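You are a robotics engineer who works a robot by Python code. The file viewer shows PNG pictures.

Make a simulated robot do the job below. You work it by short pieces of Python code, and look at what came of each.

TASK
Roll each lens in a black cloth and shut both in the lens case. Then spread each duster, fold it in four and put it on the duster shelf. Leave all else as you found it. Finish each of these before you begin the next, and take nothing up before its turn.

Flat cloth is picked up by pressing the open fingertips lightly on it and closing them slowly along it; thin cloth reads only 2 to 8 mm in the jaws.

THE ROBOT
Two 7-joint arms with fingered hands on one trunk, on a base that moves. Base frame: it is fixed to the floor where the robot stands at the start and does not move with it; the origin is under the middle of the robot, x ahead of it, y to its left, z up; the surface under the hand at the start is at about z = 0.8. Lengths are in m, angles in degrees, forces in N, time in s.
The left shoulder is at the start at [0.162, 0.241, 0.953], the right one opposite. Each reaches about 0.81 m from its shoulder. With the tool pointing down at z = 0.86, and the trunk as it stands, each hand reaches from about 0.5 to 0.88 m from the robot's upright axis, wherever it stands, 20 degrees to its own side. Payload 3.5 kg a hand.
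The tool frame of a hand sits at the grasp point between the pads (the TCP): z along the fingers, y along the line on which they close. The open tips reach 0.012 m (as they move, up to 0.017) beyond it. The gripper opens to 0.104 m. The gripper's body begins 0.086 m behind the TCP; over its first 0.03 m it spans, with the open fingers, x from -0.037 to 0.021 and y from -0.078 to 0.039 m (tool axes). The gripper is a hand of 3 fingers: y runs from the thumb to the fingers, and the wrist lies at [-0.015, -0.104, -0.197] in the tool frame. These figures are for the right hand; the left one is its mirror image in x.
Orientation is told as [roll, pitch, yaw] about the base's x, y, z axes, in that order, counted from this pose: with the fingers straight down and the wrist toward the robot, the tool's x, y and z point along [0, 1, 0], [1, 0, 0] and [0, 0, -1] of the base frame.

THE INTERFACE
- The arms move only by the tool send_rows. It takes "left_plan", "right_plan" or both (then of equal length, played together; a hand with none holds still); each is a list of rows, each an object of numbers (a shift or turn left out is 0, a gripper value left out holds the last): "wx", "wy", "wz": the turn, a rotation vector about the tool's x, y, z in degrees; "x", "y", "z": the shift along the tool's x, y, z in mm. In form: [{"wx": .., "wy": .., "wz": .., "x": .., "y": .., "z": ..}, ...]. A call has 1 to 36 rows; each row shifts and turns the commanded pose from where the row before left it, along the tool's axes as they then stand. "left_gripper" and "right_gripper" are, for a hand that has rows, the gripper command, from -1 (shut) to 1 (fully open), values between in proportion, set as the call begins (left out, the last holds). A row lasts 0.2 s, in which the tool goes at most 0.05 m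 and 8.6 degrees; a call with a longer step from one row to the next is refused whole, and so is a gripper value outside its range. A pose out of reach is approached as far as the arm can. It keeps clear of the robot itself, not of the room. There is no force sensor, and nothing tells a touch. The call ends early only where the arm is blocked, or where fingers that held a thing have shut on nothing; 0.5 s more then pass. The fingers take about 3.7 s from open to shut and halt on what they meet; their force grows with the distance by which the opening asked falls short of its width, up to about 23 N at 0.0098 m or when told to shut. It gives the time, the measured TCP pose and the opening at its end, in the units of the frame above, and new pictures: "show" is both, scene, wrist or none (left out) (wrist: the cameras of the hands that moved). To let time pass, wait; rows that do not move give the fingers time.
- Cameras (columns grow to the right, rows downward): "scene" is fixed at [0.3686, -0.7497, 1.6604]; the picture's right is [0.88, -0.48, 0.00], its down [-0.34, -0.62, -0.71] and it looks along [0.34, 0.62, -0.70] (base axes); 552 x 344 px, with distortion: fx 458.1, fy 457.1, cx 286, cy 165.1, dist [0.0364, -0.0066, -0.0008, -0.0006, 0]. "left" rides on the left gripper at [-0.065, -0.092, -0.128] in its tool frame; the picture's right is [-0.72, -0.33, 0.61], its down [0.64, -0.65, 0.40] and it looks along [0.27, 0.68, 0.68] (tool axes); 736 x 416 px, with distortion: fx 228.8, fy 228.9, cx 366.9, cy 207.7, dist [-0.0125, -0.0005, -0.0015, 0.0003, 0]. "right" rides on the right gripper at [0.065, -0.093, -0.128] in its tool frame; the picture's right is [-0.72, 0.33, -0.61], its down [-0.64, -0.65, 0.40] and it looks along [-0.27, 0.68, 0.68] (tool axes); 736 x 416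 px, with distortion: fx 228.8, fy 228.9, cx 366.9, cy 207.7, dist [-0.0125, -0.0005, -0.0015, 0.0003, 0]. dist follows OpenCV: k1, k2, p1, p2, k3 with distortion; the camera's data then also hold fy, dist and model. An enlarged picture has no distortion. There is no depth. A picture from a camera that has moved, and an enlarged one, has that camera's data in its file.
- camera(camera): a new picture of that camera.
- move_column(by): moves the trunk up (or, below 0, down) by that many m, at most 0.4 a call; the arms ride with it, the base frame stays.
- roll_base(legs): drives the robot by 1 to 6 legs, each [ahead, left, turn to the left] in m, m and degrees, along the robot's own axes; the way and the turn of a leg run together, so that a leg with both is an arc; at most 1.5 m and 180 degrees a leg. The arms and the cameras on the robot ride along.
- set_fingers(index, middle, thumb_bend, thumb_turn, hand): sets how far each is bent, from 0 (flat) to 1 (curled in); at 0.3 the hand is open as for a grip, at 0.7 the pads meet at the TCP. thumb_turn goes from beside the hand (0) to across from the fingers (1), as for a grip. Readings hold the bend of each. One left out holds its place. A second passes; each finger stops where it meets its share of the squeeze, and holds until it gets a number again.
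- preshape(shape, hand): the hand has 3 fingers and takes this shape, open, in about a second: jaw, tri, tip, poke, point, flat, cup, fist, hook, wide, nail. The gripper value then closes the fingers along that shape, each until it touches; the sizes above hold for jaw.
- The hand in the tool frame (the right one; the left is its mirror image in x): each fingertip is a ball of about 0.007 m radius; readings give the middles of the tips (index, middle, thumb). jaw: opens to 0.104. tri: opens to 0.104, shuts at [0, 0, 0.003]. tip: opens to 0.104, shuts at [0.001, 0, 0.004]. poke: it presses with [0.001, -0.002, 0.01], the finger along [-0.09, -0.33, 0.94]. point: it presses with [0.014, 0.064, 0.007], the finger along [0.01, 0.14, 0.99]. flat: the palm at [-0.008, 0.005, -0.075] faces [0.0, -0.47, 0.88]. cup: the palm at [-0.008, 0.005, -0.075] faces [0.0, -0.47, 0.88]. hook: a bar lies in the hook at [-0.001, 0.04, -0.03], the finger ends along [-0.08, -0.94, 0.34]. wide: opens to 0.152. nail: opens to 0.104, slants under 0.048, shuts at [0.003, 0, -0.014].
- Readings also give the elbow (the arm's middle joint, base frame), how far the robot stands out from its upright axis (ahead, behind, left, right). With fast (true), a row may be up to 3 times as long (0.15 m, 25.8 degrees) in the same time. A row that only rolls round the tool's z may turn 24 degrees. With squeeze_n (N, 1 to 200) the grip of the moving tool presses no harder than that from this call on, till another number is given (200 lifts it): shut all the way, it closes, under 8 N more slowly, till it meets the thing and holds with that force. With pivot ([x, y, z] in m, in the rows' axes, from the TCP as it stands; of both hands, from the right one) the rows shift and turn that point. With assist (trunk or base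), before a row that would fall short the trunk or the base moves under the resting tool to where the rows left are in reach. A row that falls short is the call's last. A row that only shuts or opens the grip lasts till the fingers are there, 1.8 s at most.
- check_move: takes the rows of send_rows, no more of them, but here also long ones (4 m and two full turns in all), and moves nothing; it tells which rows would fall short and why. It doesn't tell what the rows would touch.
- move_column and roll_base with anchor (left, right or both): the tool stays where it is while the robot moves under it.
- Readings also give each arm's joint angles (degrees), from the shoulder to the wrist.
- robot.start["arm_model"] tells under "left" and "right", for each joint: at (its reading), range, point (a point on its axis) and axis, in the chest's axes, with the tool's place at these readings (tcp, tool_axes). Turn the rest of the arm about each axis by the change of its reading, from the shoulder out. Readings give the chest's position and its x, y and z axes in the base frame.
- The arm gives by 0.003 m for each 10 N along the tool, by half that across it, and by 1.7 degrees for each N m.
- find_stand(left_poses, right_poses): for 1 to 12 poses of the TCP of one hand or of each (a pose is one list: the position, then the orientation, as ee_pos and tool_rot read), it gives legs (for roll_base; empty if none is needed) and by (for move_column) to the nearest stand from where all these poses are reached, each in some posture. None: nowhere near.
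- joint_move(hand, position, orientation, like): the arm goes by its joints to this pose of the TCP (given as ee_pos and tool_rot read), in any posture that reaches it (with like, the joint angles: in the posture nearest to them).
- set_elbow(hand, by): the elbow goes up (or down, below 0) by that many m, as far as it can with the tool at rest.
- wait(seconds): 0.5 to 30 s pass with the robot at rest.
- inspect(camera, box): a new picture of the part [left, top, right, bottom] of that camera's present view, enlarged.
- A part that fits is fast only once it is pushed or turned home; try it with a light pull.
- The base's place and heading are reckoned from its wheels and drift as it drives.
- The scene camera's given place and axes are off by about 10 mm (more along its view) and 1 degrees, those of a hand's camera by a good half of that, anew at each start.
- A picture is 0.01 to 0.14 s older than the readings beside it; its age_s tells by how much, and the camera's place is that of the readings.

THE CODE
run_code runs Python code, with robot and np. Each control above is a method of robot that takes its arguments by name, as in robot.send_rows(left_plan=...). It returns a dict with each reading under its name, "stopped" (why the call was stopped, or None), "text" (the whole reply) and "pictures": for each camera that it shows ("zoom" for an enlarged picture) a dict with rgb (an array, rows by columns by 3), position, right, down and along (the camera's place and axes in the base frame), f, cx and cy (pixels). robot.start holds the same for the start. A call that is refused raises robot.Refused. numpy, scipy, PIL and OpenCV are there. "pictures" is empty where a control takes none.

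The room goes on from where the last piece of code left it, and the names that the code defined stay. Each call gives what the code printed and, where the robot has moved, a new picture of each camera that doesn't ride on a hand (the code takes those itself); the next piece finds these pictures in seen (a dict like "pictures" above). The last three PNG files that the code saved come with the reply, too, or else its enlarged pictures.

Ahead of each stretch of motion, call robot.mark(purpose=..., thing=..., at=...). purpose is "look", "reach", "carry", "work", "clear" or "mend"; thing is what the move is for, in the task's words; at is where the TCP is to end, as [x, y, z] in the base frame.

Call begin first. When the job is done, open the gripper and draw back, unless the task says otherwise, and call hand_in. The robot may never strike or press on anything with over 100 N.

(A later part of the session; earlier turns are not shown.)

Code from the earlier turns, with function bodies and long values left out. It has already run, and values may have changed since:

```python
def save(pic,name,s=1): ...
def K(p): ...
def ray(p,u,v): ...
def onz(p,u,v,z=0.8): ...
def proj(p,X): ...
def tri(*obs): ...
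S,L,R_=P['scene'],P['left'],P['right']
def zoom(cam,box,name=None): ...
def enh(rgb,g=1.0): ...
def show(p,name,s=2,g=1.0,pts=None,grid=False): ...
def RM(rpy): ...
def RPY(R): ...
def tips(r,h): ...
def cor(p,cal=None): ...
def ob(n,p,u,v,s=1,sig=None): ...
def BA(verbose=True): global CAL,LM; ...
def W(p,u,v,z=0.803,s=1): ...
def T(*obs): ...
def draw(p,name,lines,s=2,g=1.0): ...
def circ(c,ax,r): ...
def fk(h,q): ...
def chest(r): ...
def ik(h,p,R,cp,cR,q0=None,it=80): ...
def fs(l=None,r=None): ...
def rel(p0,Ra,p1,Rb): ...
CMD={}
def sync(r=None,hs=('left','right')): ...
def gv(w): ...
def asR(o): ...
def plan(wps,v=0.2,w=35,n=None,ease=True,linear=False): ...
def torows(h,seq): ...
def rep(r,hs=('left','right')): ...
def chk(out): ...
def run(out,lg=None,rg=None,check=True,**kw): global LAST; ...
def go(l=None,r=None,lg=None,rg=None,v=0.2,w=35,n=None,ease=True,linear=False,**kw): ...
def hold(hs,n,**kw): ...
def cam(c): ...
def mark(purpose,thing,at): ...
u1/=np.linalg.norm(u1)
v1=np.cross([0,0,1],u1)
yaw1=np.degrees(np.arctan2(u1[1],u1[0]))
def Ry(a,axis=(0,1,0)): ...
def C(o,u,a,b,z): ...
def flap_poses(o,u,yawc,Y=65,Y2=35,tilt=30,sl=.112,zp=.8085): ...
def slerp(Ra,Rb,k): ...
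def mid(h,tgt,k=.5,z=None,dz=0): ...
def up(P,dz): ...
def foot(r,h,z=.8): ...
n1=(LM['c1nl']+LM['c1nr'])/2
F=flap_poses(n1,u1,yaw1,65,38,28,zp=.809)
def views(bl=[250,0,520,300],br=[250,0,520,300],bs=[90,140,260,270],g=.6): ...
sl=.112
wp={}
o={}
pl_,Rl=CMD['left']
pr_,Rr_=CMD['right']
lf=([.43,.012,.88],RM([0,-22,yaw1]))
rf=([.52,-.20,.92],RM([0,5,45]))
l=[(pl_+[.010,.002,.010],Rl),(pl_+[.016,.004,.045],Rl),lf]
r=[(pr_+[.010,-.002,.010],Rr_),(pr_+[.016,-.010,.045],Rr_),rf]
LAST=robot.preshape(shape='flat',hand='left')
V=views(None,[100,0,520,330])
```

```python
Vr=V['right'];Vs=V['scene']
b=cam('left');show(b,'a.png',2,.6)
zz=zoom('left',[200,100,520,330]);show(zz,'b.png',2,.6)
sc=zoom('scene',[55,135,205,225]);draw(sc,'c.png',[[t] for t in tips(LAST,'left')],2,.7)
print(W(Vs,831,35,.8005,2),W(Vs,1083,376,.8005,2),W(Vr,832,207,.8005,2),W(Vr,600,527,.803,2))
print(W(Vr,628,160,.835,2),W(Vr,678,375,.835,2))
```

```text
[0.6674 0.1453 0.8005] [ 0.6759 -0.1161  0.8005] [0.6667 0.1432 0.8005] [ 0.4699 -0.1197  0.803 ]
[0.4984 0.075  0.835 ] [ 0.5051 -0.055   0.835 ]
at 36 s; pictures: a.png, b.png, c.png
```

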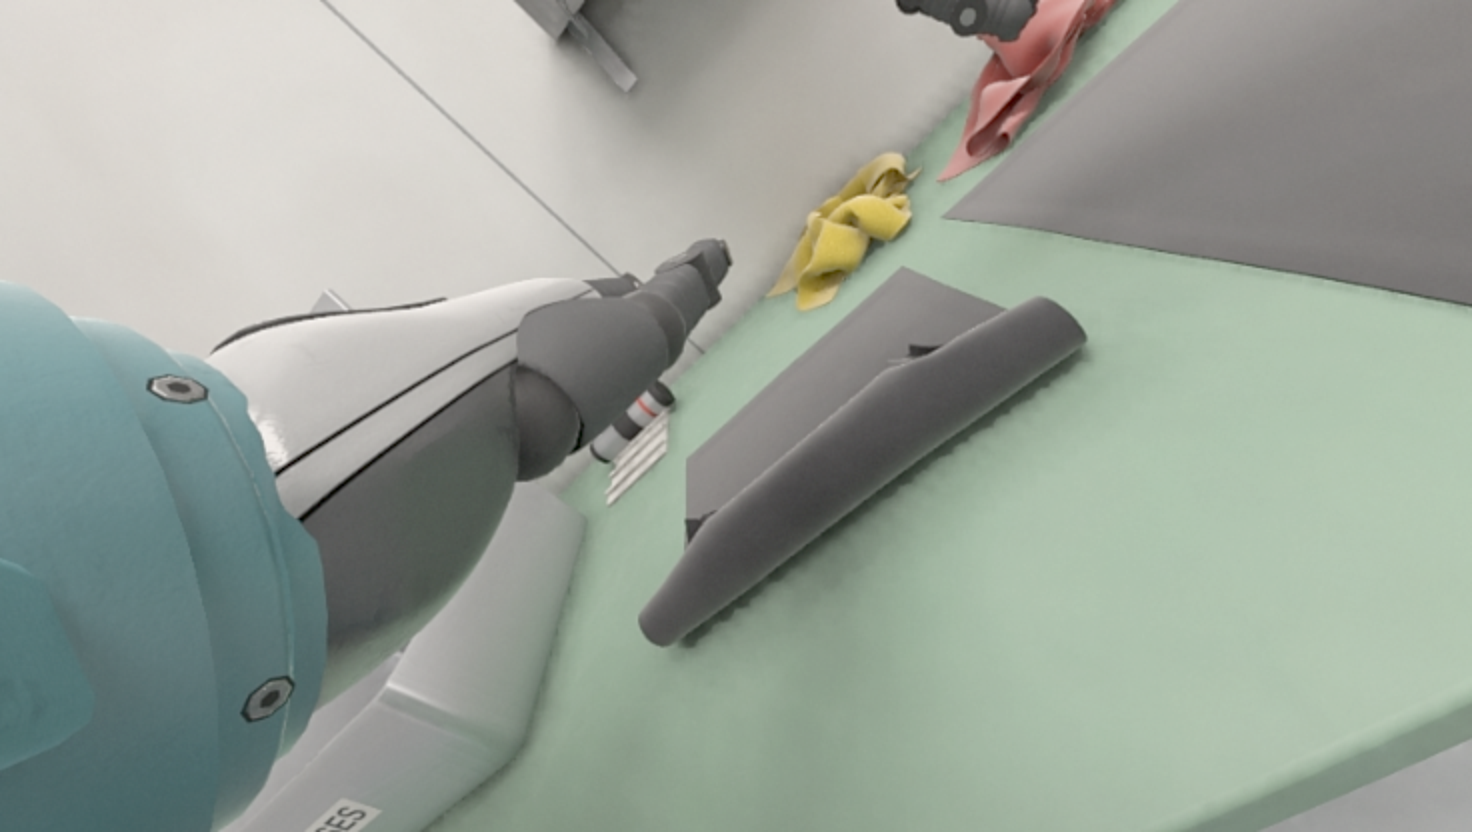

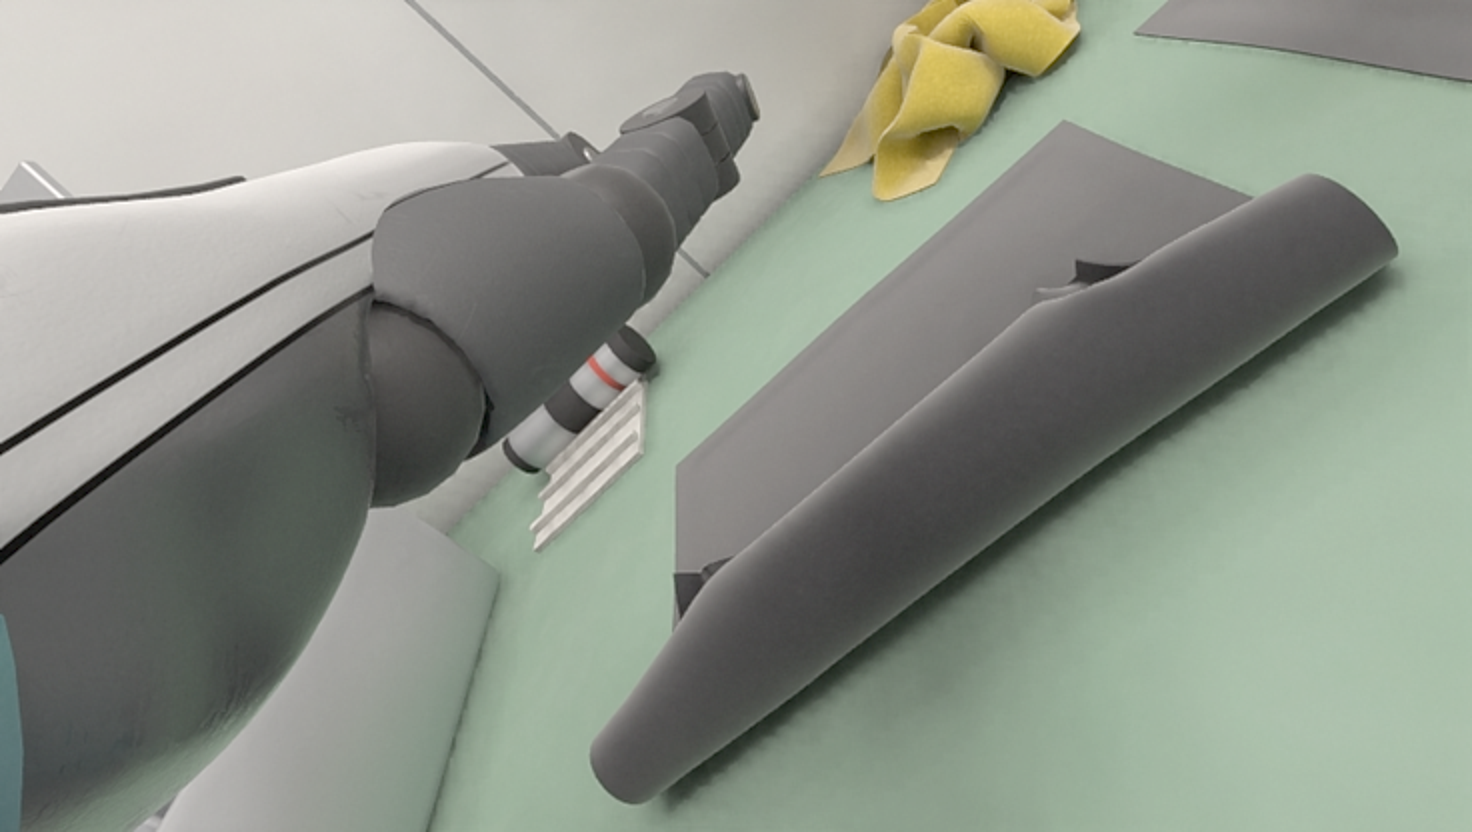

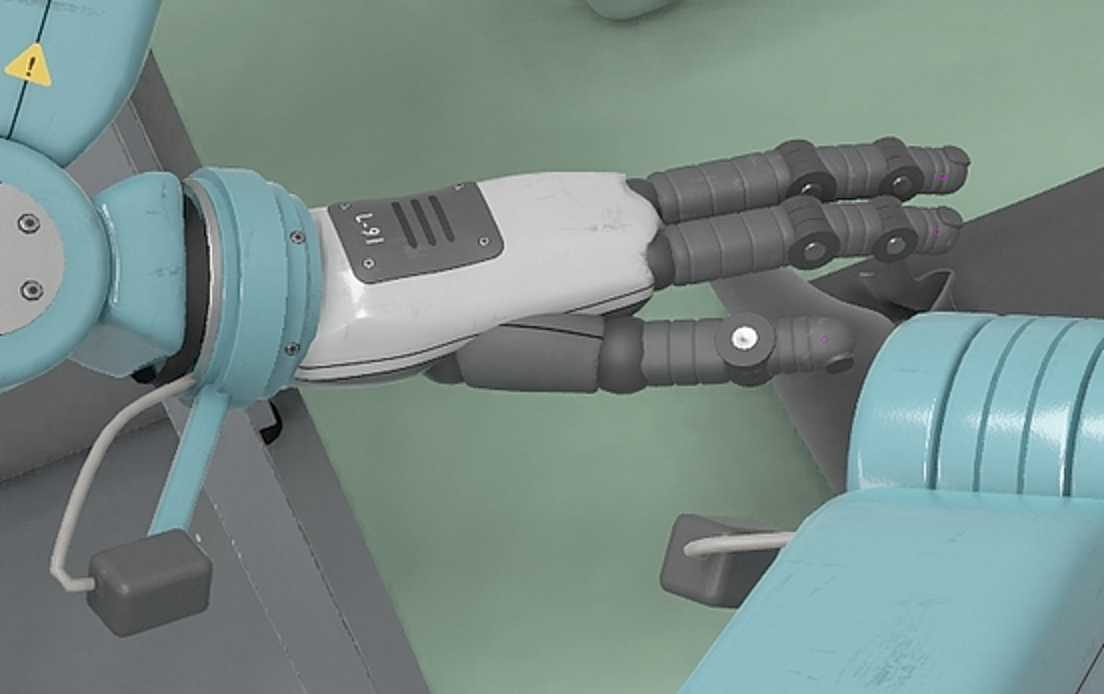

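```python
pe=np.array(LAST['left_ee_pos']);Re=RM(LAST['left_tool_rot'])
Aa=np.array([0,.883,.469]);An=np.array([0,-.469,.883])
def ontool(p,u,v,x,s=2):
    o,r=ray(cor(p),(u+.5)/s-.5,(v+.5)/s-.5);o=Re.T@(o-pe);r=Re.T@r;X=o+r*(x-o[0])/r[0];return X,round(X@Aa,4),round(X@An,4)
for n,u,v,x in [('i_tip',941,230,-.011),('i_dip',897,245,-.019),('i_pip',816,249,-.020),('i_mcp',655,257,-.011),('m_tip',948,171,.010),('m_dip',902,184,.002),('m_pip',813,189,.001),('m_mcp',640,197,.011),('t_tip',826,342,-.043),('t_ip',745,352,-.046),('t_mcp',622,354,-.04),('t_base',450,352,-.015),('cam',150,582,-.065)]:
    print(n,ontool(sc,u,v,x))
r=robot.camera(camera='scene');print(r.keys())
```

```text
i_tip (array([-0.011 ,  0.0945, -0.02  ]), np.float64(0.0741), np.float64(-0.062))
i_dip (array([-0.019 ,  0.0835, -0.034 ]), np.float64(0.0577), np.float64(-0.0692))
i_pip (array([-0.02  ,  0.0663, -0.0533]), np.float64(0.0336), np.float64(-0.0782))
i_mcp (array([-0.011 ,  0.0313, -0.0798]), np.float64(-0.0098), np.float64(-0.0851))
m_tip (array([ 0.01  ,  0.1053, -0.0172]), np.float64(0.0849), np.float64(-0.0646))
m_dip (array([ 0.002 ,  0.0938, -0.0322]), np.float64(0.0677), np.float64(-0.0724))
m_pip (array([ 0.001 ,  0.0743, -0.053 ]), np.float64(0.0408), np.float64(-0.0817))
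m_mcp (array([ 0.011 ,  0.0361, -0.0814]), np.float64(-0.0063), np.float64(-0.0888))
t_tip (array([-0.043 ,  0.0535, -0.0438]), np.float64(0.0267), np.float64(-0.0638))
t_ip (array([-0.046 ,  0.0366, -0.0631]), np.float64(0.0027), np.float64(-0.0729))
t_mcp (array([-0.04 ,  0.012, -0.085]), np.float64(-0.0293), np.float64(-0.0807))
t_base (array([-0.015 , -0.0255, -0.1006]), np.float64(-0.0697), np.float64(-0.0769))
cam (array([-0.065 , -0.1051, -0.1438]), np.float64(-0.1602), np.float64(-0.0776))
dict_keys(['stopped', 'text', 'taken', 'pictures'])
at 36 s; pictures: none, as the robot has not moved
```

```python
LAST=robot.set_fingers(index=0,middle=0,thumb_bend=0,thumb_turn=0,hand='left');print(LAST['left_bend'],LAST['left_fingertips'],[(round(t@Aa,4),round(t@An,4)) for t in np.array(LAST['left_fingertips'])])
sc=zoom('scene',[55,135,205,225]);draw(sc,'c.png',[[t] for t in tips(LAST,'left')],2,.7)
show(cam('left'),'a.png',2,.6)
```

```text
[0.0, 0.0, 0.33, 0.05] [[-0.0123, 0.0967, -0.0237], [0.0099, 0.1055, -0.0201], [-0.0971, 0.0107, -0.063]] [(np.float64(0.0743), np.float64(-0.0663)), (np.float64(0.0837), np.float64(-0.0672)), (np.float64(-0.0201), np.float64(-0.0606))]
at 37 s; pictures: scene, c.png, a.png
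```

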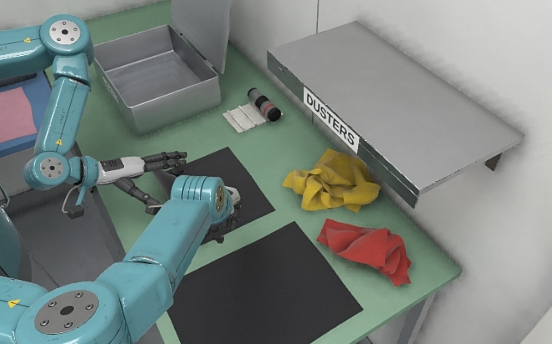

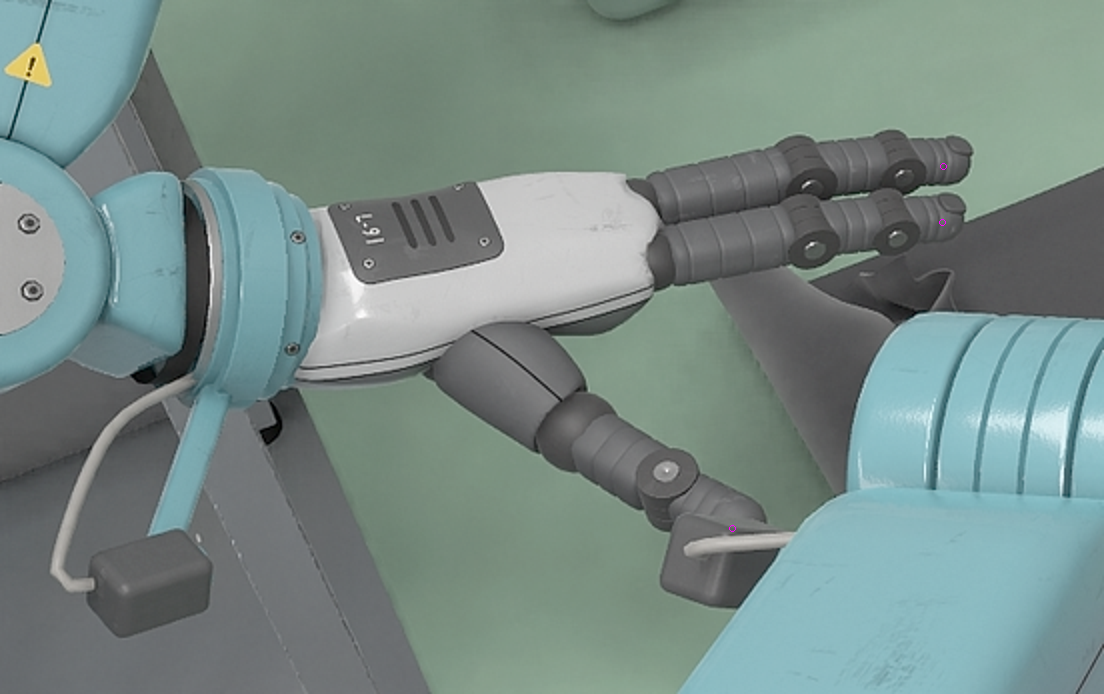

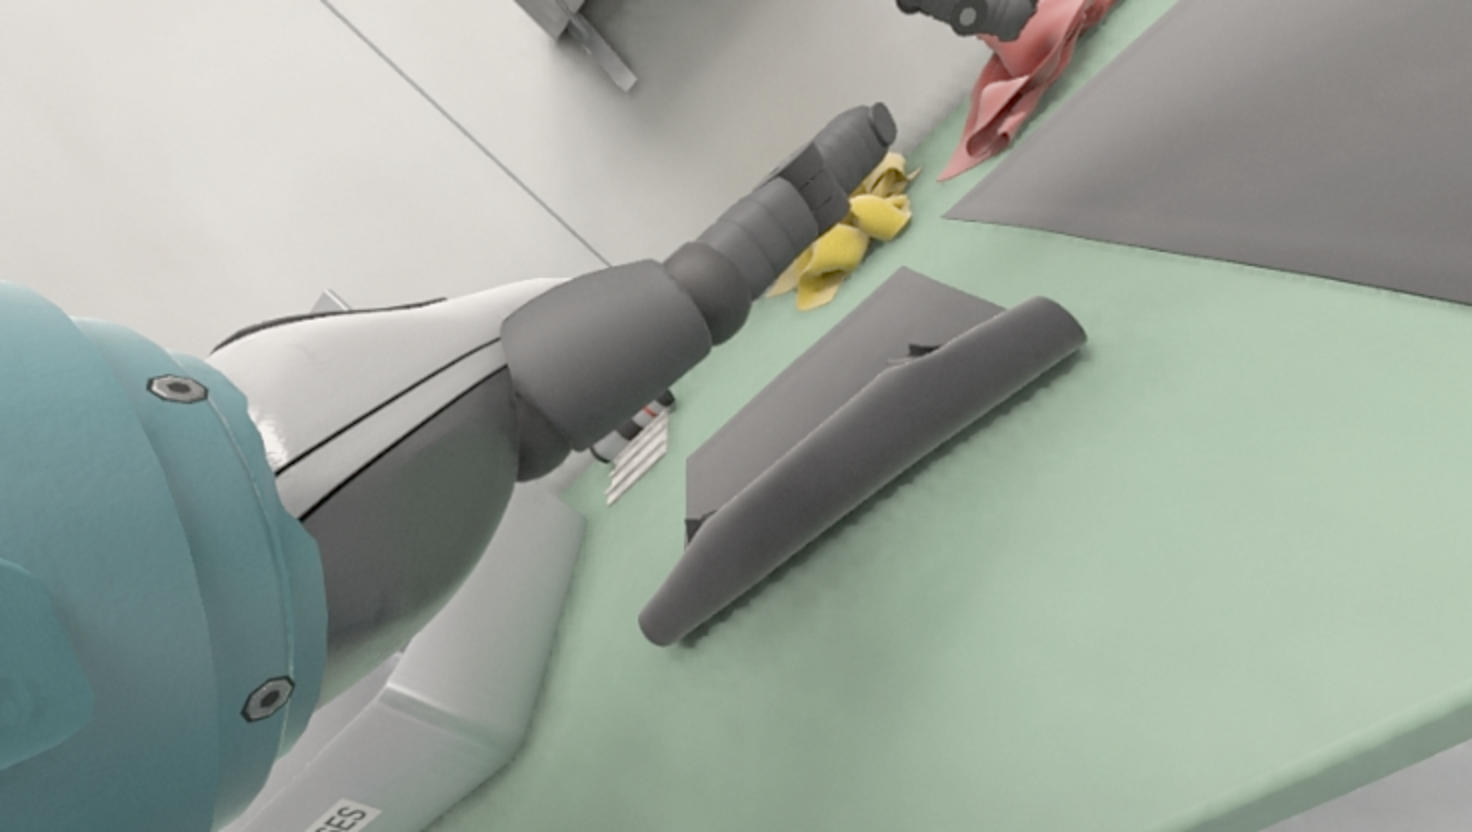

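```python
def cyl(c,yaw,R=.021,hl=.063):
    a=np.array([-np.sin(np.radians(yaw)),np.cos(np.radians(yaw)),0]);c=np.array(c,float)
    return [circ(c+a*k*hl,a,R) for k in (-1,0,1)]
rc=np.array([.488,.010,.820])
draw(zz,'a.png',cyl(rc,2.8),2,.6);draw(Vr,'b.png',cyl(rc,2.8),2,.6)
CAPS=[((.0743,-.0663,.007),(.058,-.0725,.008)),((.058,-.0725,.008),(.034,-.080,.009)),((.034,-.080,.009),(-.010,-.085,.010)),
      ((.0837,-.0672,.007),(.067,-.0745,.008)),((.067,-.0745,.008),(.041,-.0825,.009)),((.041,-.0825,.009),(-.006,-.088,.010)),((-.024,-.080,.012),(-.07,-.080,.012))]
def stroke(c0,yaw,R=.021,a0=.072,length=.09,pitch=-32,over=.003,grow=.003,n=10,xoff=0.):
    """hand poses rolling a cylinder centred at c0 by length"""
    Rh=RM([0,pitch,yaw]);u=np.array([np.cos(np.radians(yaw)),np.sin(np.radians(yaw)),0]);v=np.cross([0,0,1],u)
    S_=[]
    for A,B in CAPS:
        for t in np.linspace(0,1,25):
            a,n_,r=np.array(A)*(1-t)+np.array(B)*t;w=Rh@(a*Aa+n_*An);S_.append((w@u,w[2],r))
    S_=np.array(S_)
    x0=(Rh@(a0*Aa-.04*An))@u
    xs=np.linspace(x0,x0-length*1.1,200);zs=[]
    for x in xs:
        d=(S_[:,2]+R)**2-(S_[:,0]-x)**2;m=d>0;zs.append((S_[m,1]-np.sqrt(d[m])).min())
    zs=np.array(zs);s=np.r_[0,np.cumsum(np.hypot(np.diff(xs),np.diff(zs)))]
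    out=[]
    for k in np.linspace(0,length,n+1):
        p=np.array(c0,float)+u*(k-np.interp(k,s,xs))+v*xoff;p[2]=c0[2]-np.interp(k,s,zs)-over+grow*min(1,k/.03);out.append((p,Rh))
    return out
S1=stroke(rc,2.4)
for p,R in S1: print(p)
print(chk({'left':[up(S1[0],.03)]+S1}))
S2=stroke(rc+u1*.09+[0,0,.003],2.4,R=.023,grow=0);print(chk({'left':[up(S2[0],.03)]+S2}))
```

```text
[0.4191 0.0071 0.7737]
[0.4369 0.0079 0.7731]
[0.4546 0.0086 0.7719]
[0.4724 0.0093 0.7709]
[0.4902 0.0101 0.7695]
[0.508  0.0108 0.7678]
[0.526  0.0116 0.7676]
[0.544  0.0123 0.7674]
[0.562  0.0131 0.7672]
[0.5794 0.0138 0.7688]
[0.5963 0.0145 0.773 ]
['every row is in reach']
['every row is in reach']
at 37 s; pictures: scene, a.png, b.png
```

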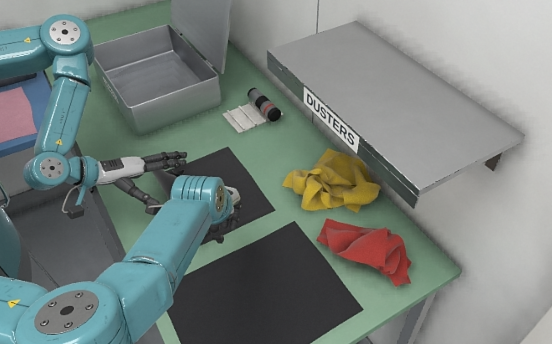

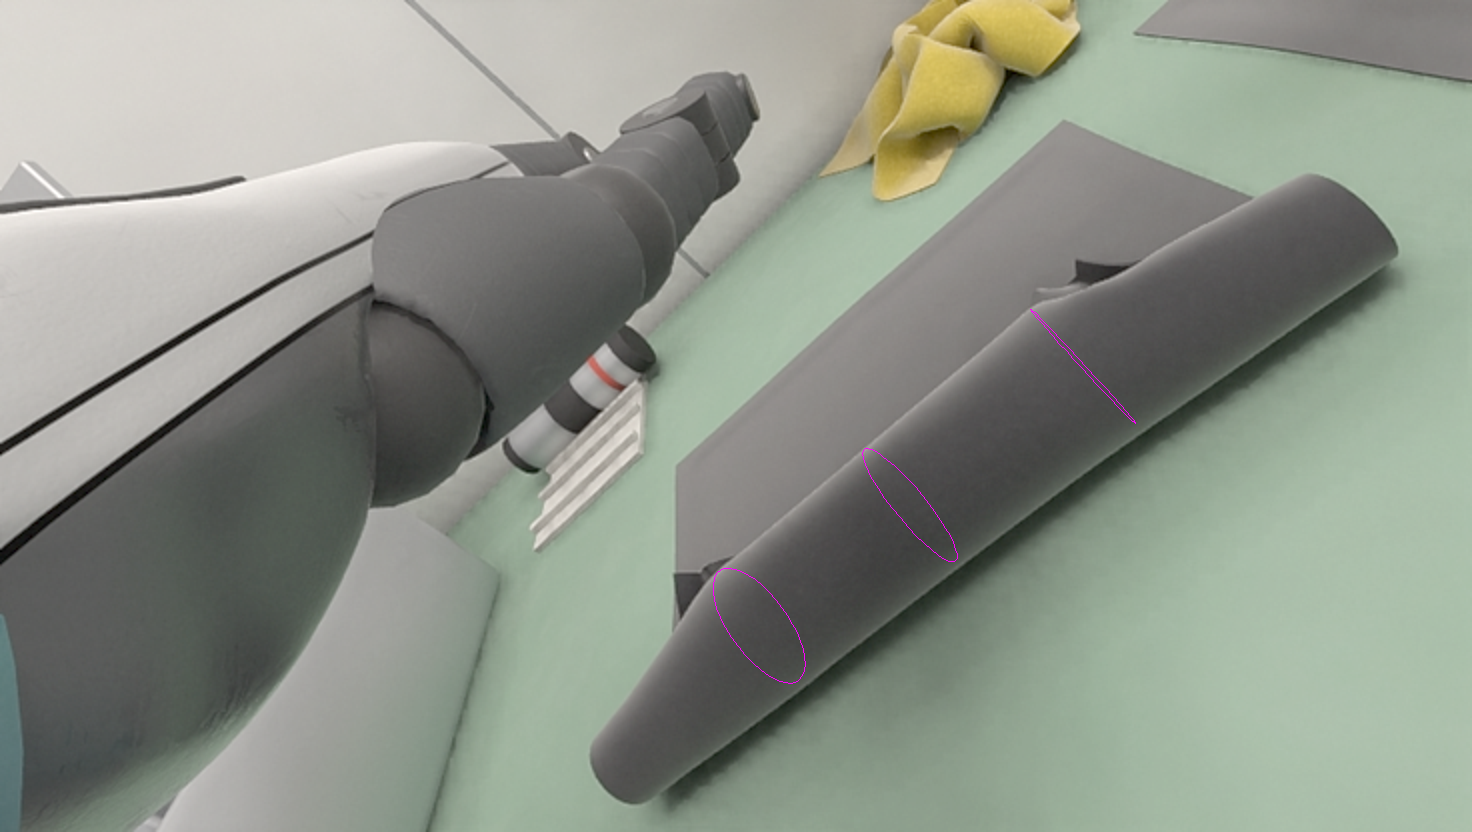

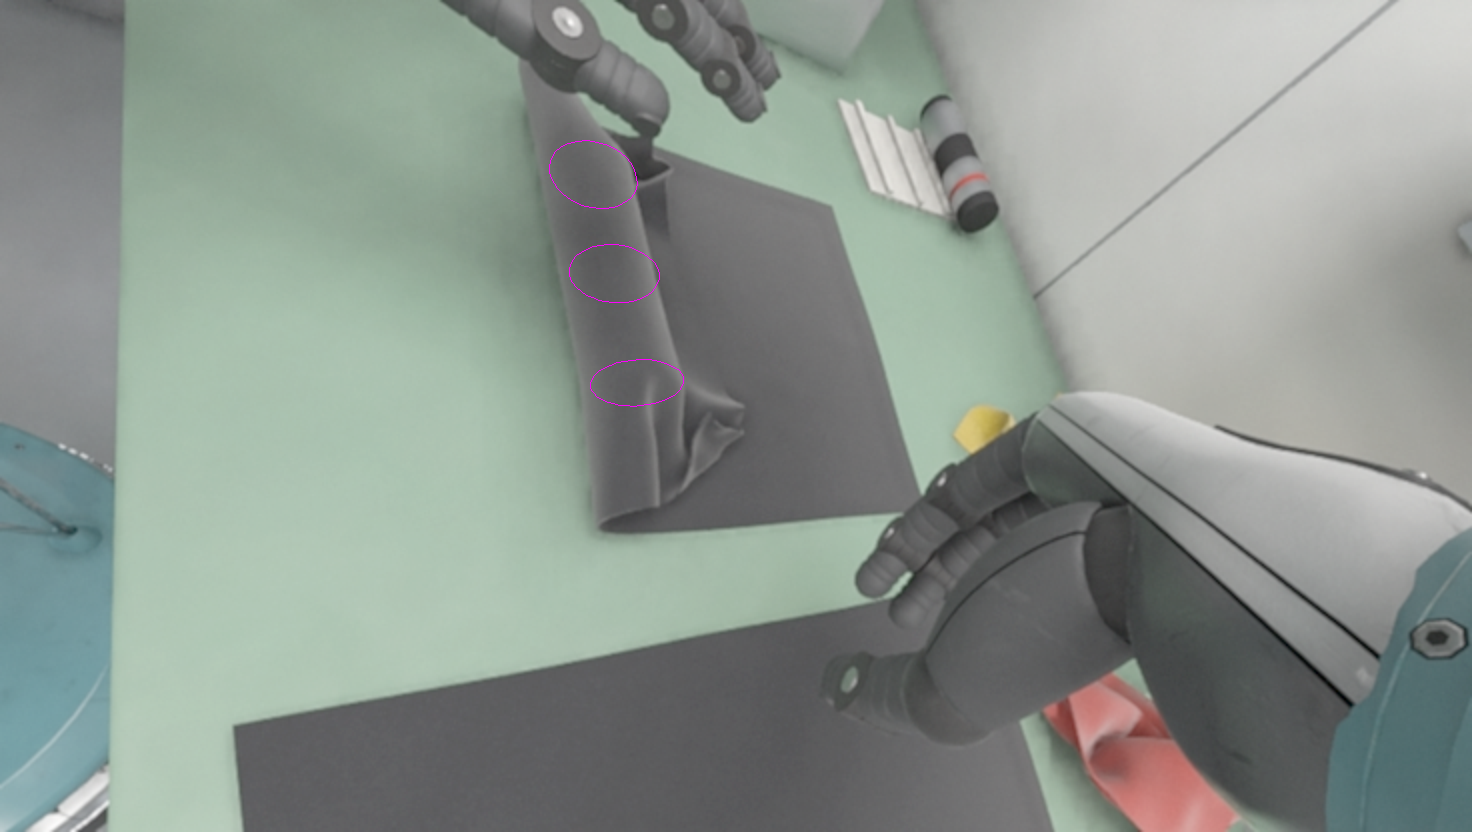

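```python
mark('reach','lens in black cloth',S1[0][0])
go(l=[up(S1[0],.02),S1[0]],v=.1,w=25)
show(zoom('right',[200,0,440,260]),'a.png',2,.6)
mark('work','lens in black cloth',S1[-1][0])
go(l=S1[1:6],v=.06)
print(LAST['left_bend'])
V=views(None,[200,0,440,260])
```

```text
left [0.419, 0.0068, 0.7743] [0.0, -32.2, 2.5] err [-0.1 -0.3  0.6] [ 0.  -0.2  0.1] w 0.1683 tips [[-0.0122, 0.0988, -0.0259], [0.0099, 0.1055, -0.0201], [-0.1072, -0.0449, -0.0903]] q [74.0, 2.8, -127.5, 109.1, -4.3, -111.6, 127.1]
t 39.4 stopped None chest [0.0596, 0.0, 1.1614]
left [0.5086, 0.0104, 0.7707] [-0.3, -32.5, 2.6] err [ 0.6 -0.4  2.9] [-0.2 -0.5  0. ] w 0.1683 tips [[-0.0113, 0.0977, -0.0272], [0.0099, 0.1055, -0.0201], [-0.1072, -0.0449, -0.0903]] q [69.5, 10.9, -113.2, 97.6, -12.2, -93.4, 114.2]
t 41.8 stopped None chest [0.0596, -0.0001, 1.1604]
[0.0, 0.0, 0.02, 0.0]
at 42 s; pictures: scene, a.png, b.png, c.png
```

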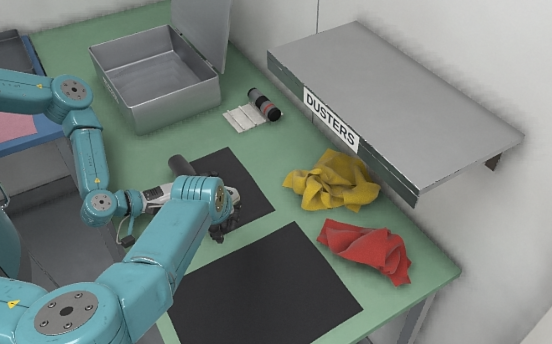

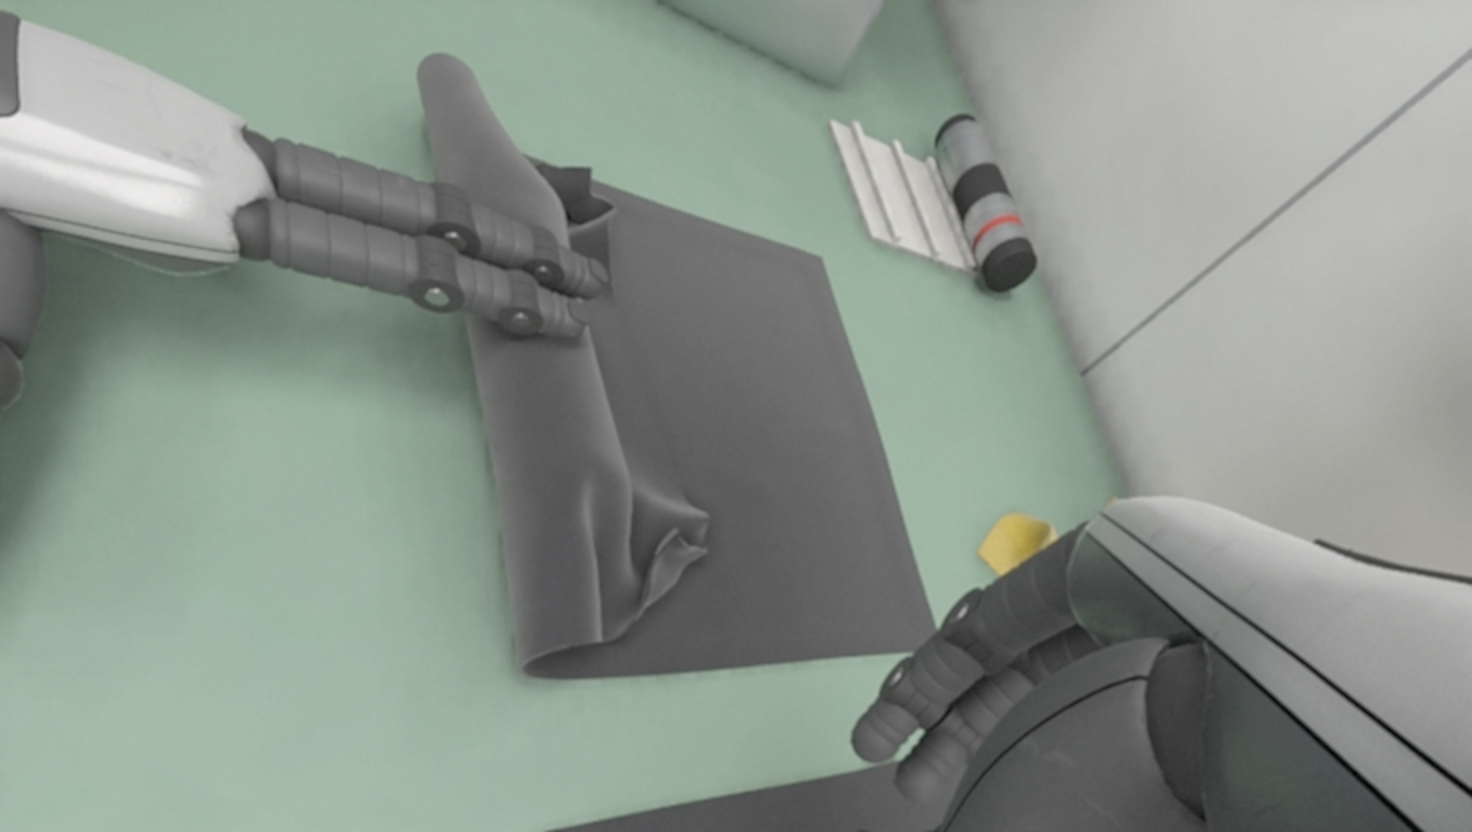

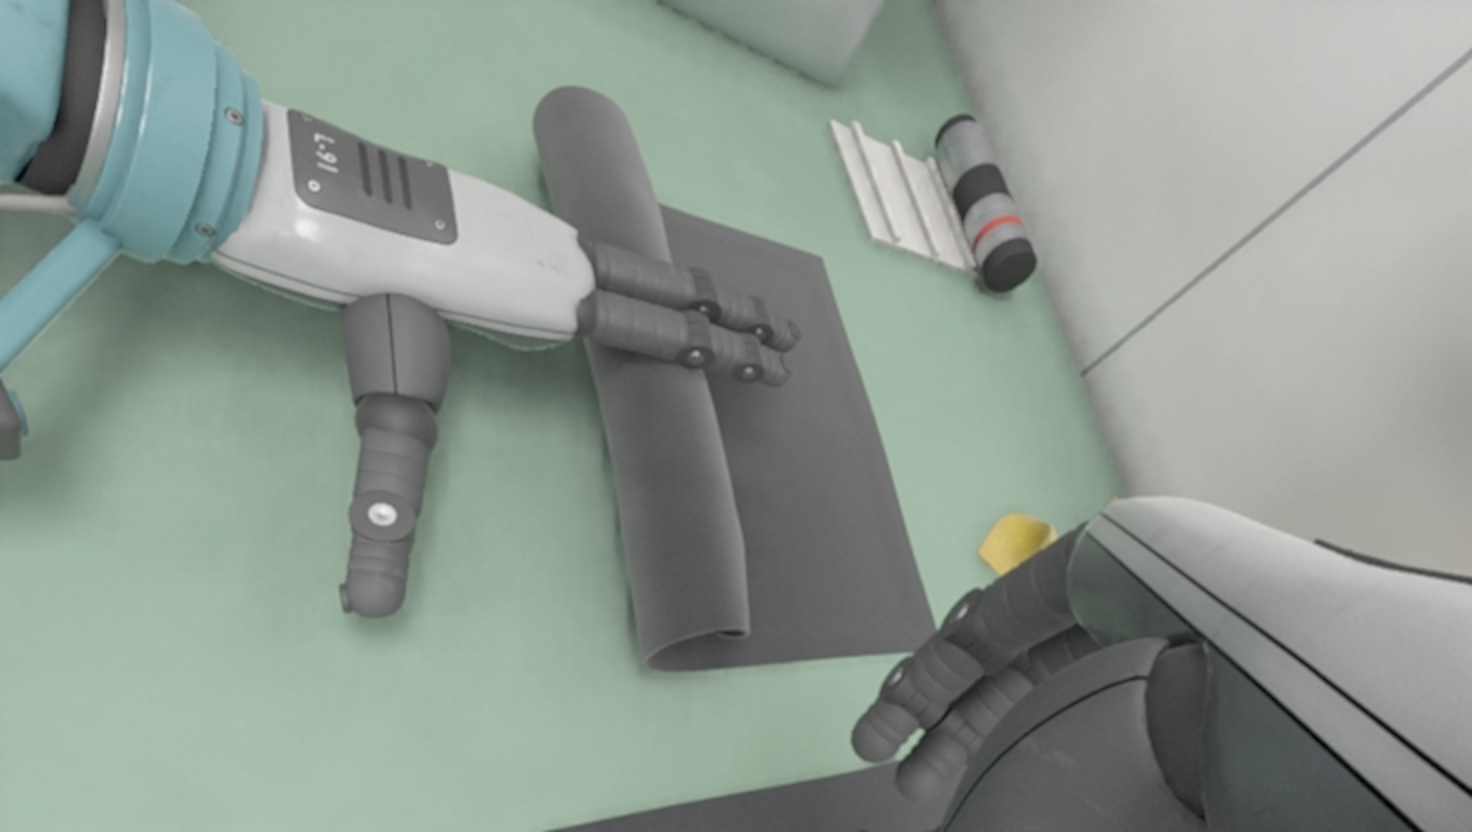

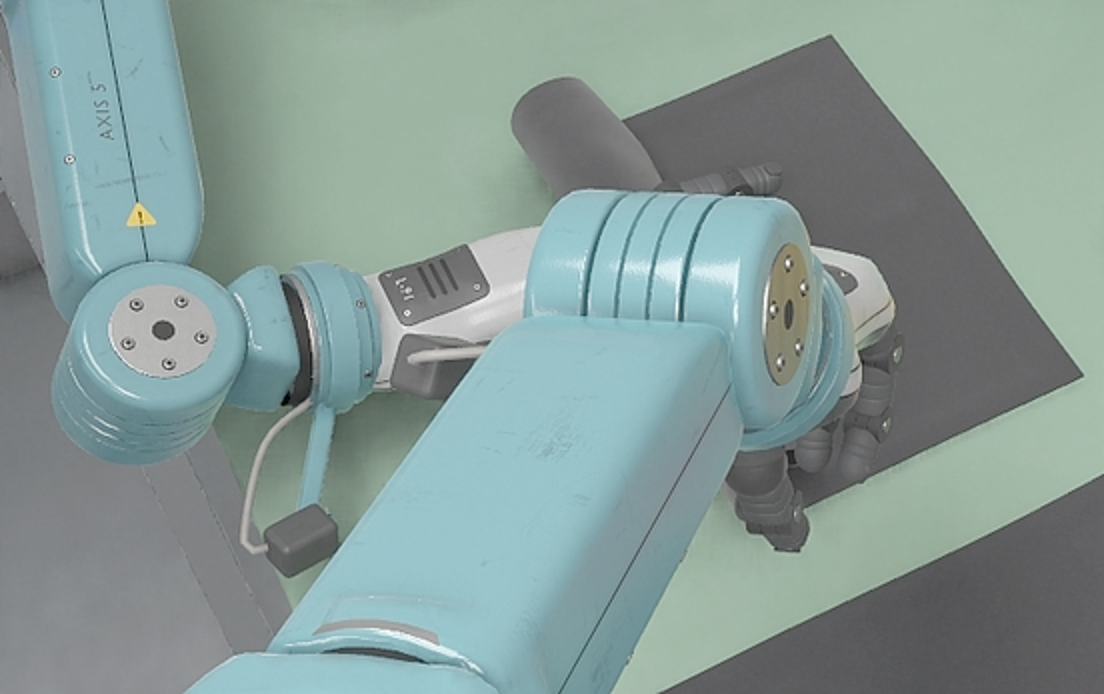

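```python
go(l=[up(s,.001) for s in S1[6:]],v=.07)
V=views(None,[200,0,440,260],None)
draw(V['right'],'b.png',cyl(rc+u1*.09+[0,0,.002],2.6,.023),2,.6)
```

```text
left [0.5961, 0.0145, 0.7742] [0.0, -32.0, 2.5] err [-0.2 -0.   0.2] [-0.   0.   0.1] w 0.168 tips [[-0.0121, 0.0957, -0.0257], [0.0099, 0.1055, -0.0201], [-0.1072, -0.0449, -0.0903]] q [73.7, 9.3, -110.0, 82.2, -7.2, -77.4, 112.7]
t 43.9 stopped None chest [0.06, -0.0001, 1.1606]
at 44 s; pictures: scene, b.png
```

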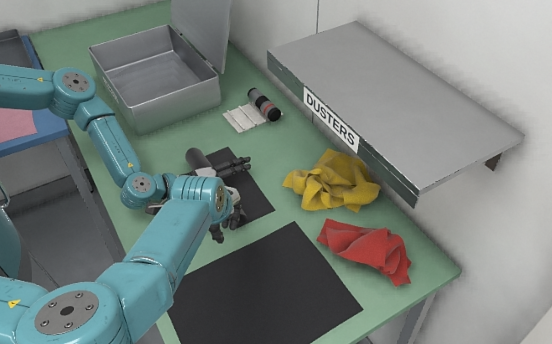

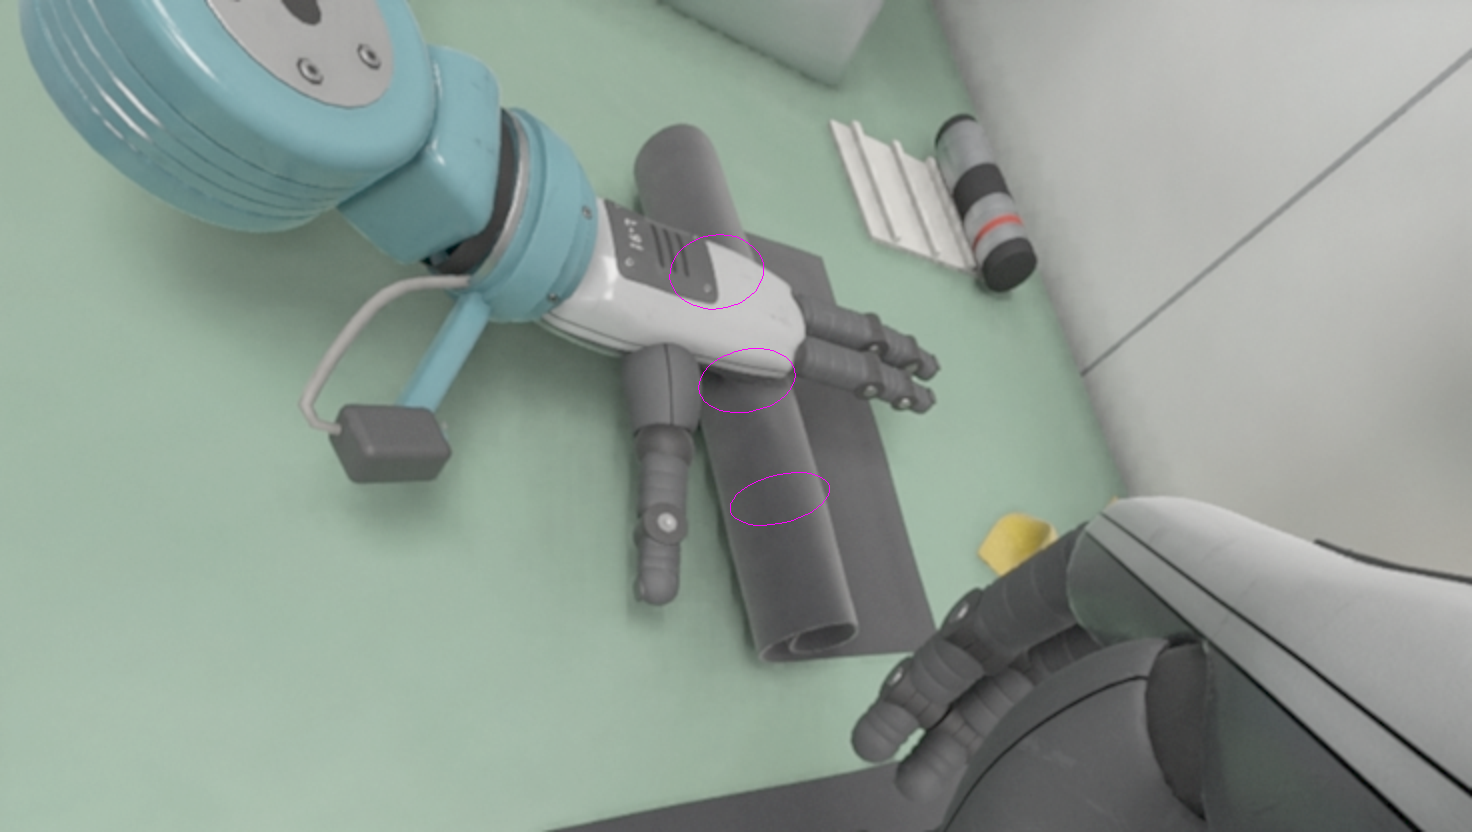

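```python
rc2=rc+u1*.087+[0,0,.002]
S2=stroke(rc2,2.4,R=.0225,grow=.001,length=.09,over=.003)
mark('reach','lens in black cloth',S2[0][0])
go(l=[up(CMD['left'],.018),mid('left',S2[0],.5,z=.797),up(S2[0],.014)],v=.14)
V=views([300,40,560,400],[200,0,440,260],None)
draw(V['right'],'b.png',cyl(rc2,2.6,.0225),2,.6);draw(V['left'],'a.png',cyl(rc2,2.6,.0225),2,.6)
```

```text
left [0.5056, 0.01, 0.7914] [-0.1, -32.1, 2.5] err [-0.4 -0.7  0.2] [-0.1 -0.1  0. ] w 0.168 tips [[-0.0121, 0.0957, -0.0257], [0.0099, 0.1055, -0.0201], [-0.1072, -0.0449, -0.0903]] q [71.6, 11.7, -112.1, 101.9, -10.2, -95.7, 112.4]
t 45.5 stopped None chest [0.0599, -0.0, 1.1606]
at 46 s; pictures: scene, b.png, a.png
```

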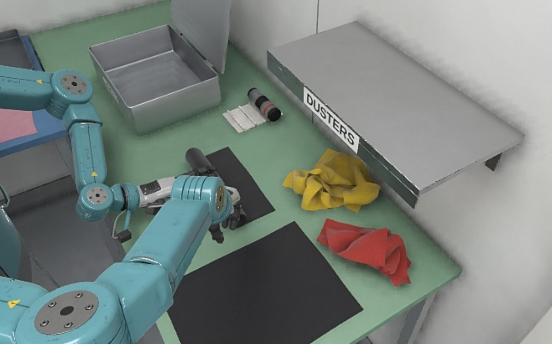

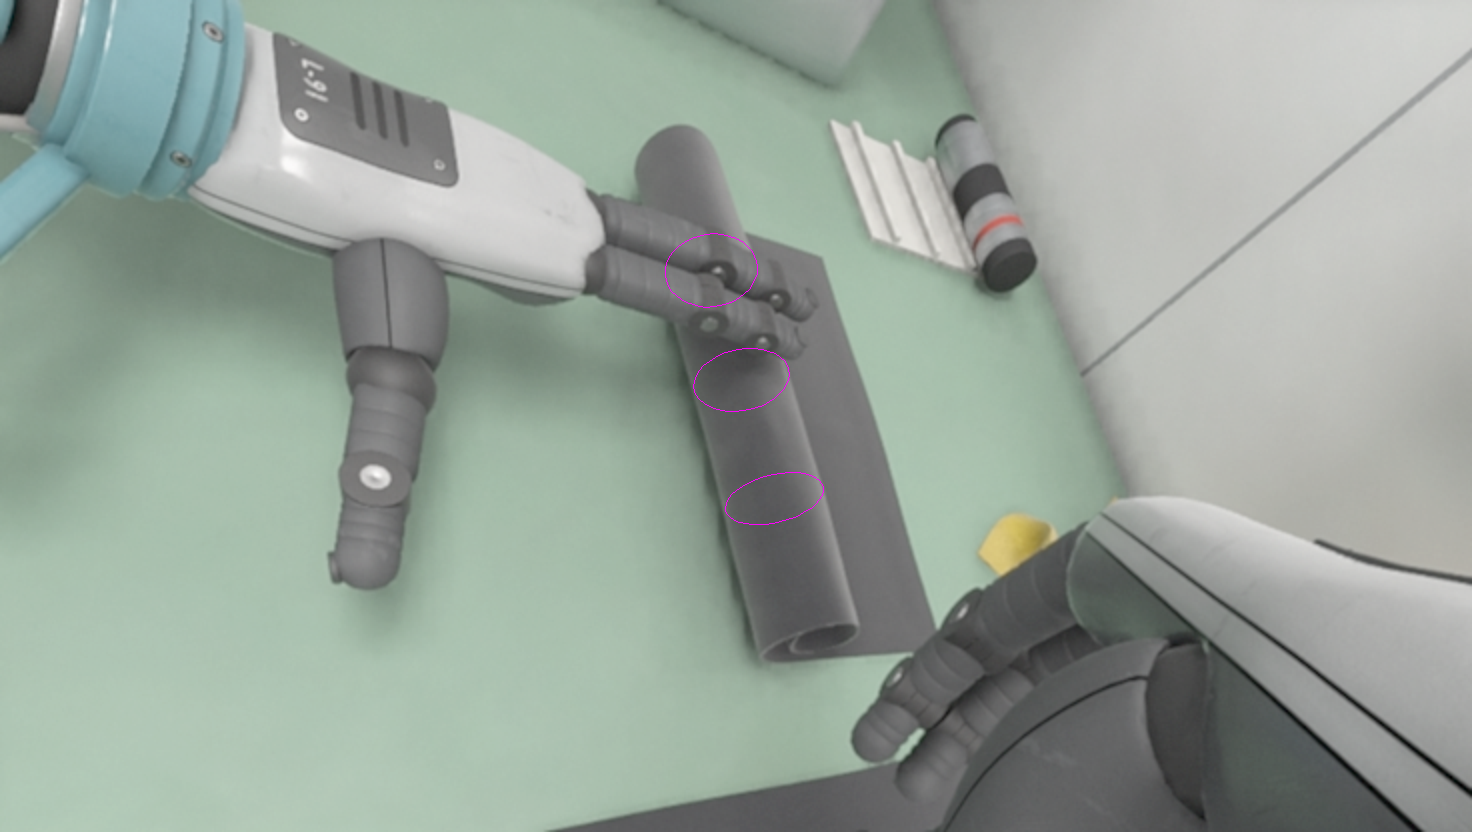

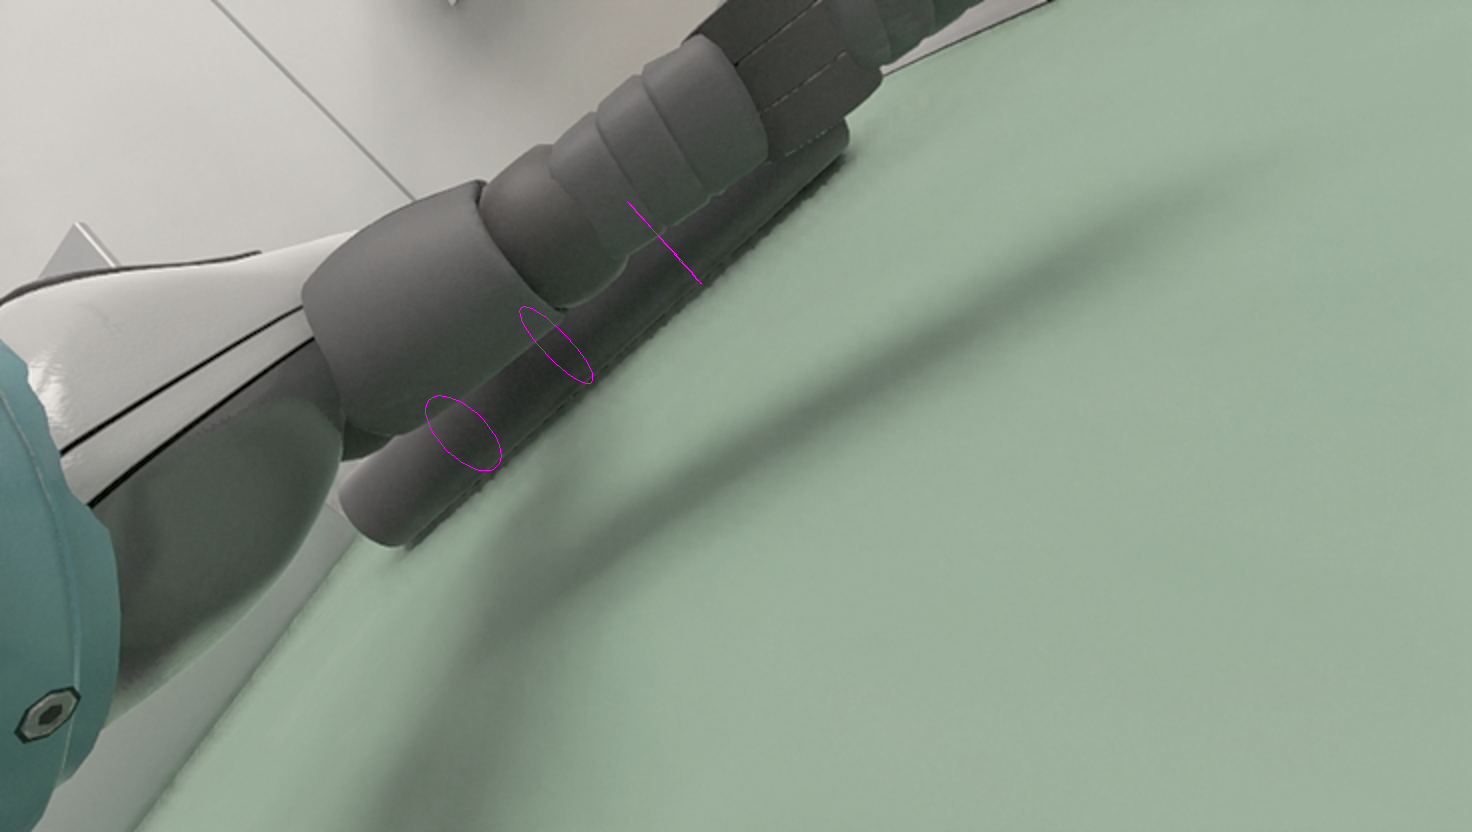

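```python
print(W(S,707,463,.805,2.5),W(S,735,425,.82,2.5))
CAPS[-1]=((-.024,-.0815,.012),(-.07,-.0815,.012))
S2=stroke(rc2,2.4,R=.0225,grow=.001,length=.089,over=.003)
mark('work','lens in black cloth',S2[-1][0])
go(l=S2,v=.07)
V=views(None,[200,0,440,260],None)
draw(V['right'],'b.png',cyl(rc2+u1*.087,2.6,.0235),2,.6)
```

```text
[ 0.7281 -0.056   0.805 ] [ 0.7716 -0.0361  0.82  ]
left [0.6815, 0.0172, 0.7746] [-0.2, -32.0, 2.5] err [-0.3 -0.9  1.7] [-0.2 -0.  -0. ] w 0.168 tips [[-0.0121, 0.0957, -0.0257], [0.0099, 0.1055, -0.0201], [-0.1072, -0.046, -0.0894]] q [74.9, 2.5, -107.7, 57.7, -4.2, -58.6, 111.1]
t 49.0 stopped None chest [0.0595, -0.0, 1.1607]
at 49 s; pictures: scene, b.png
```

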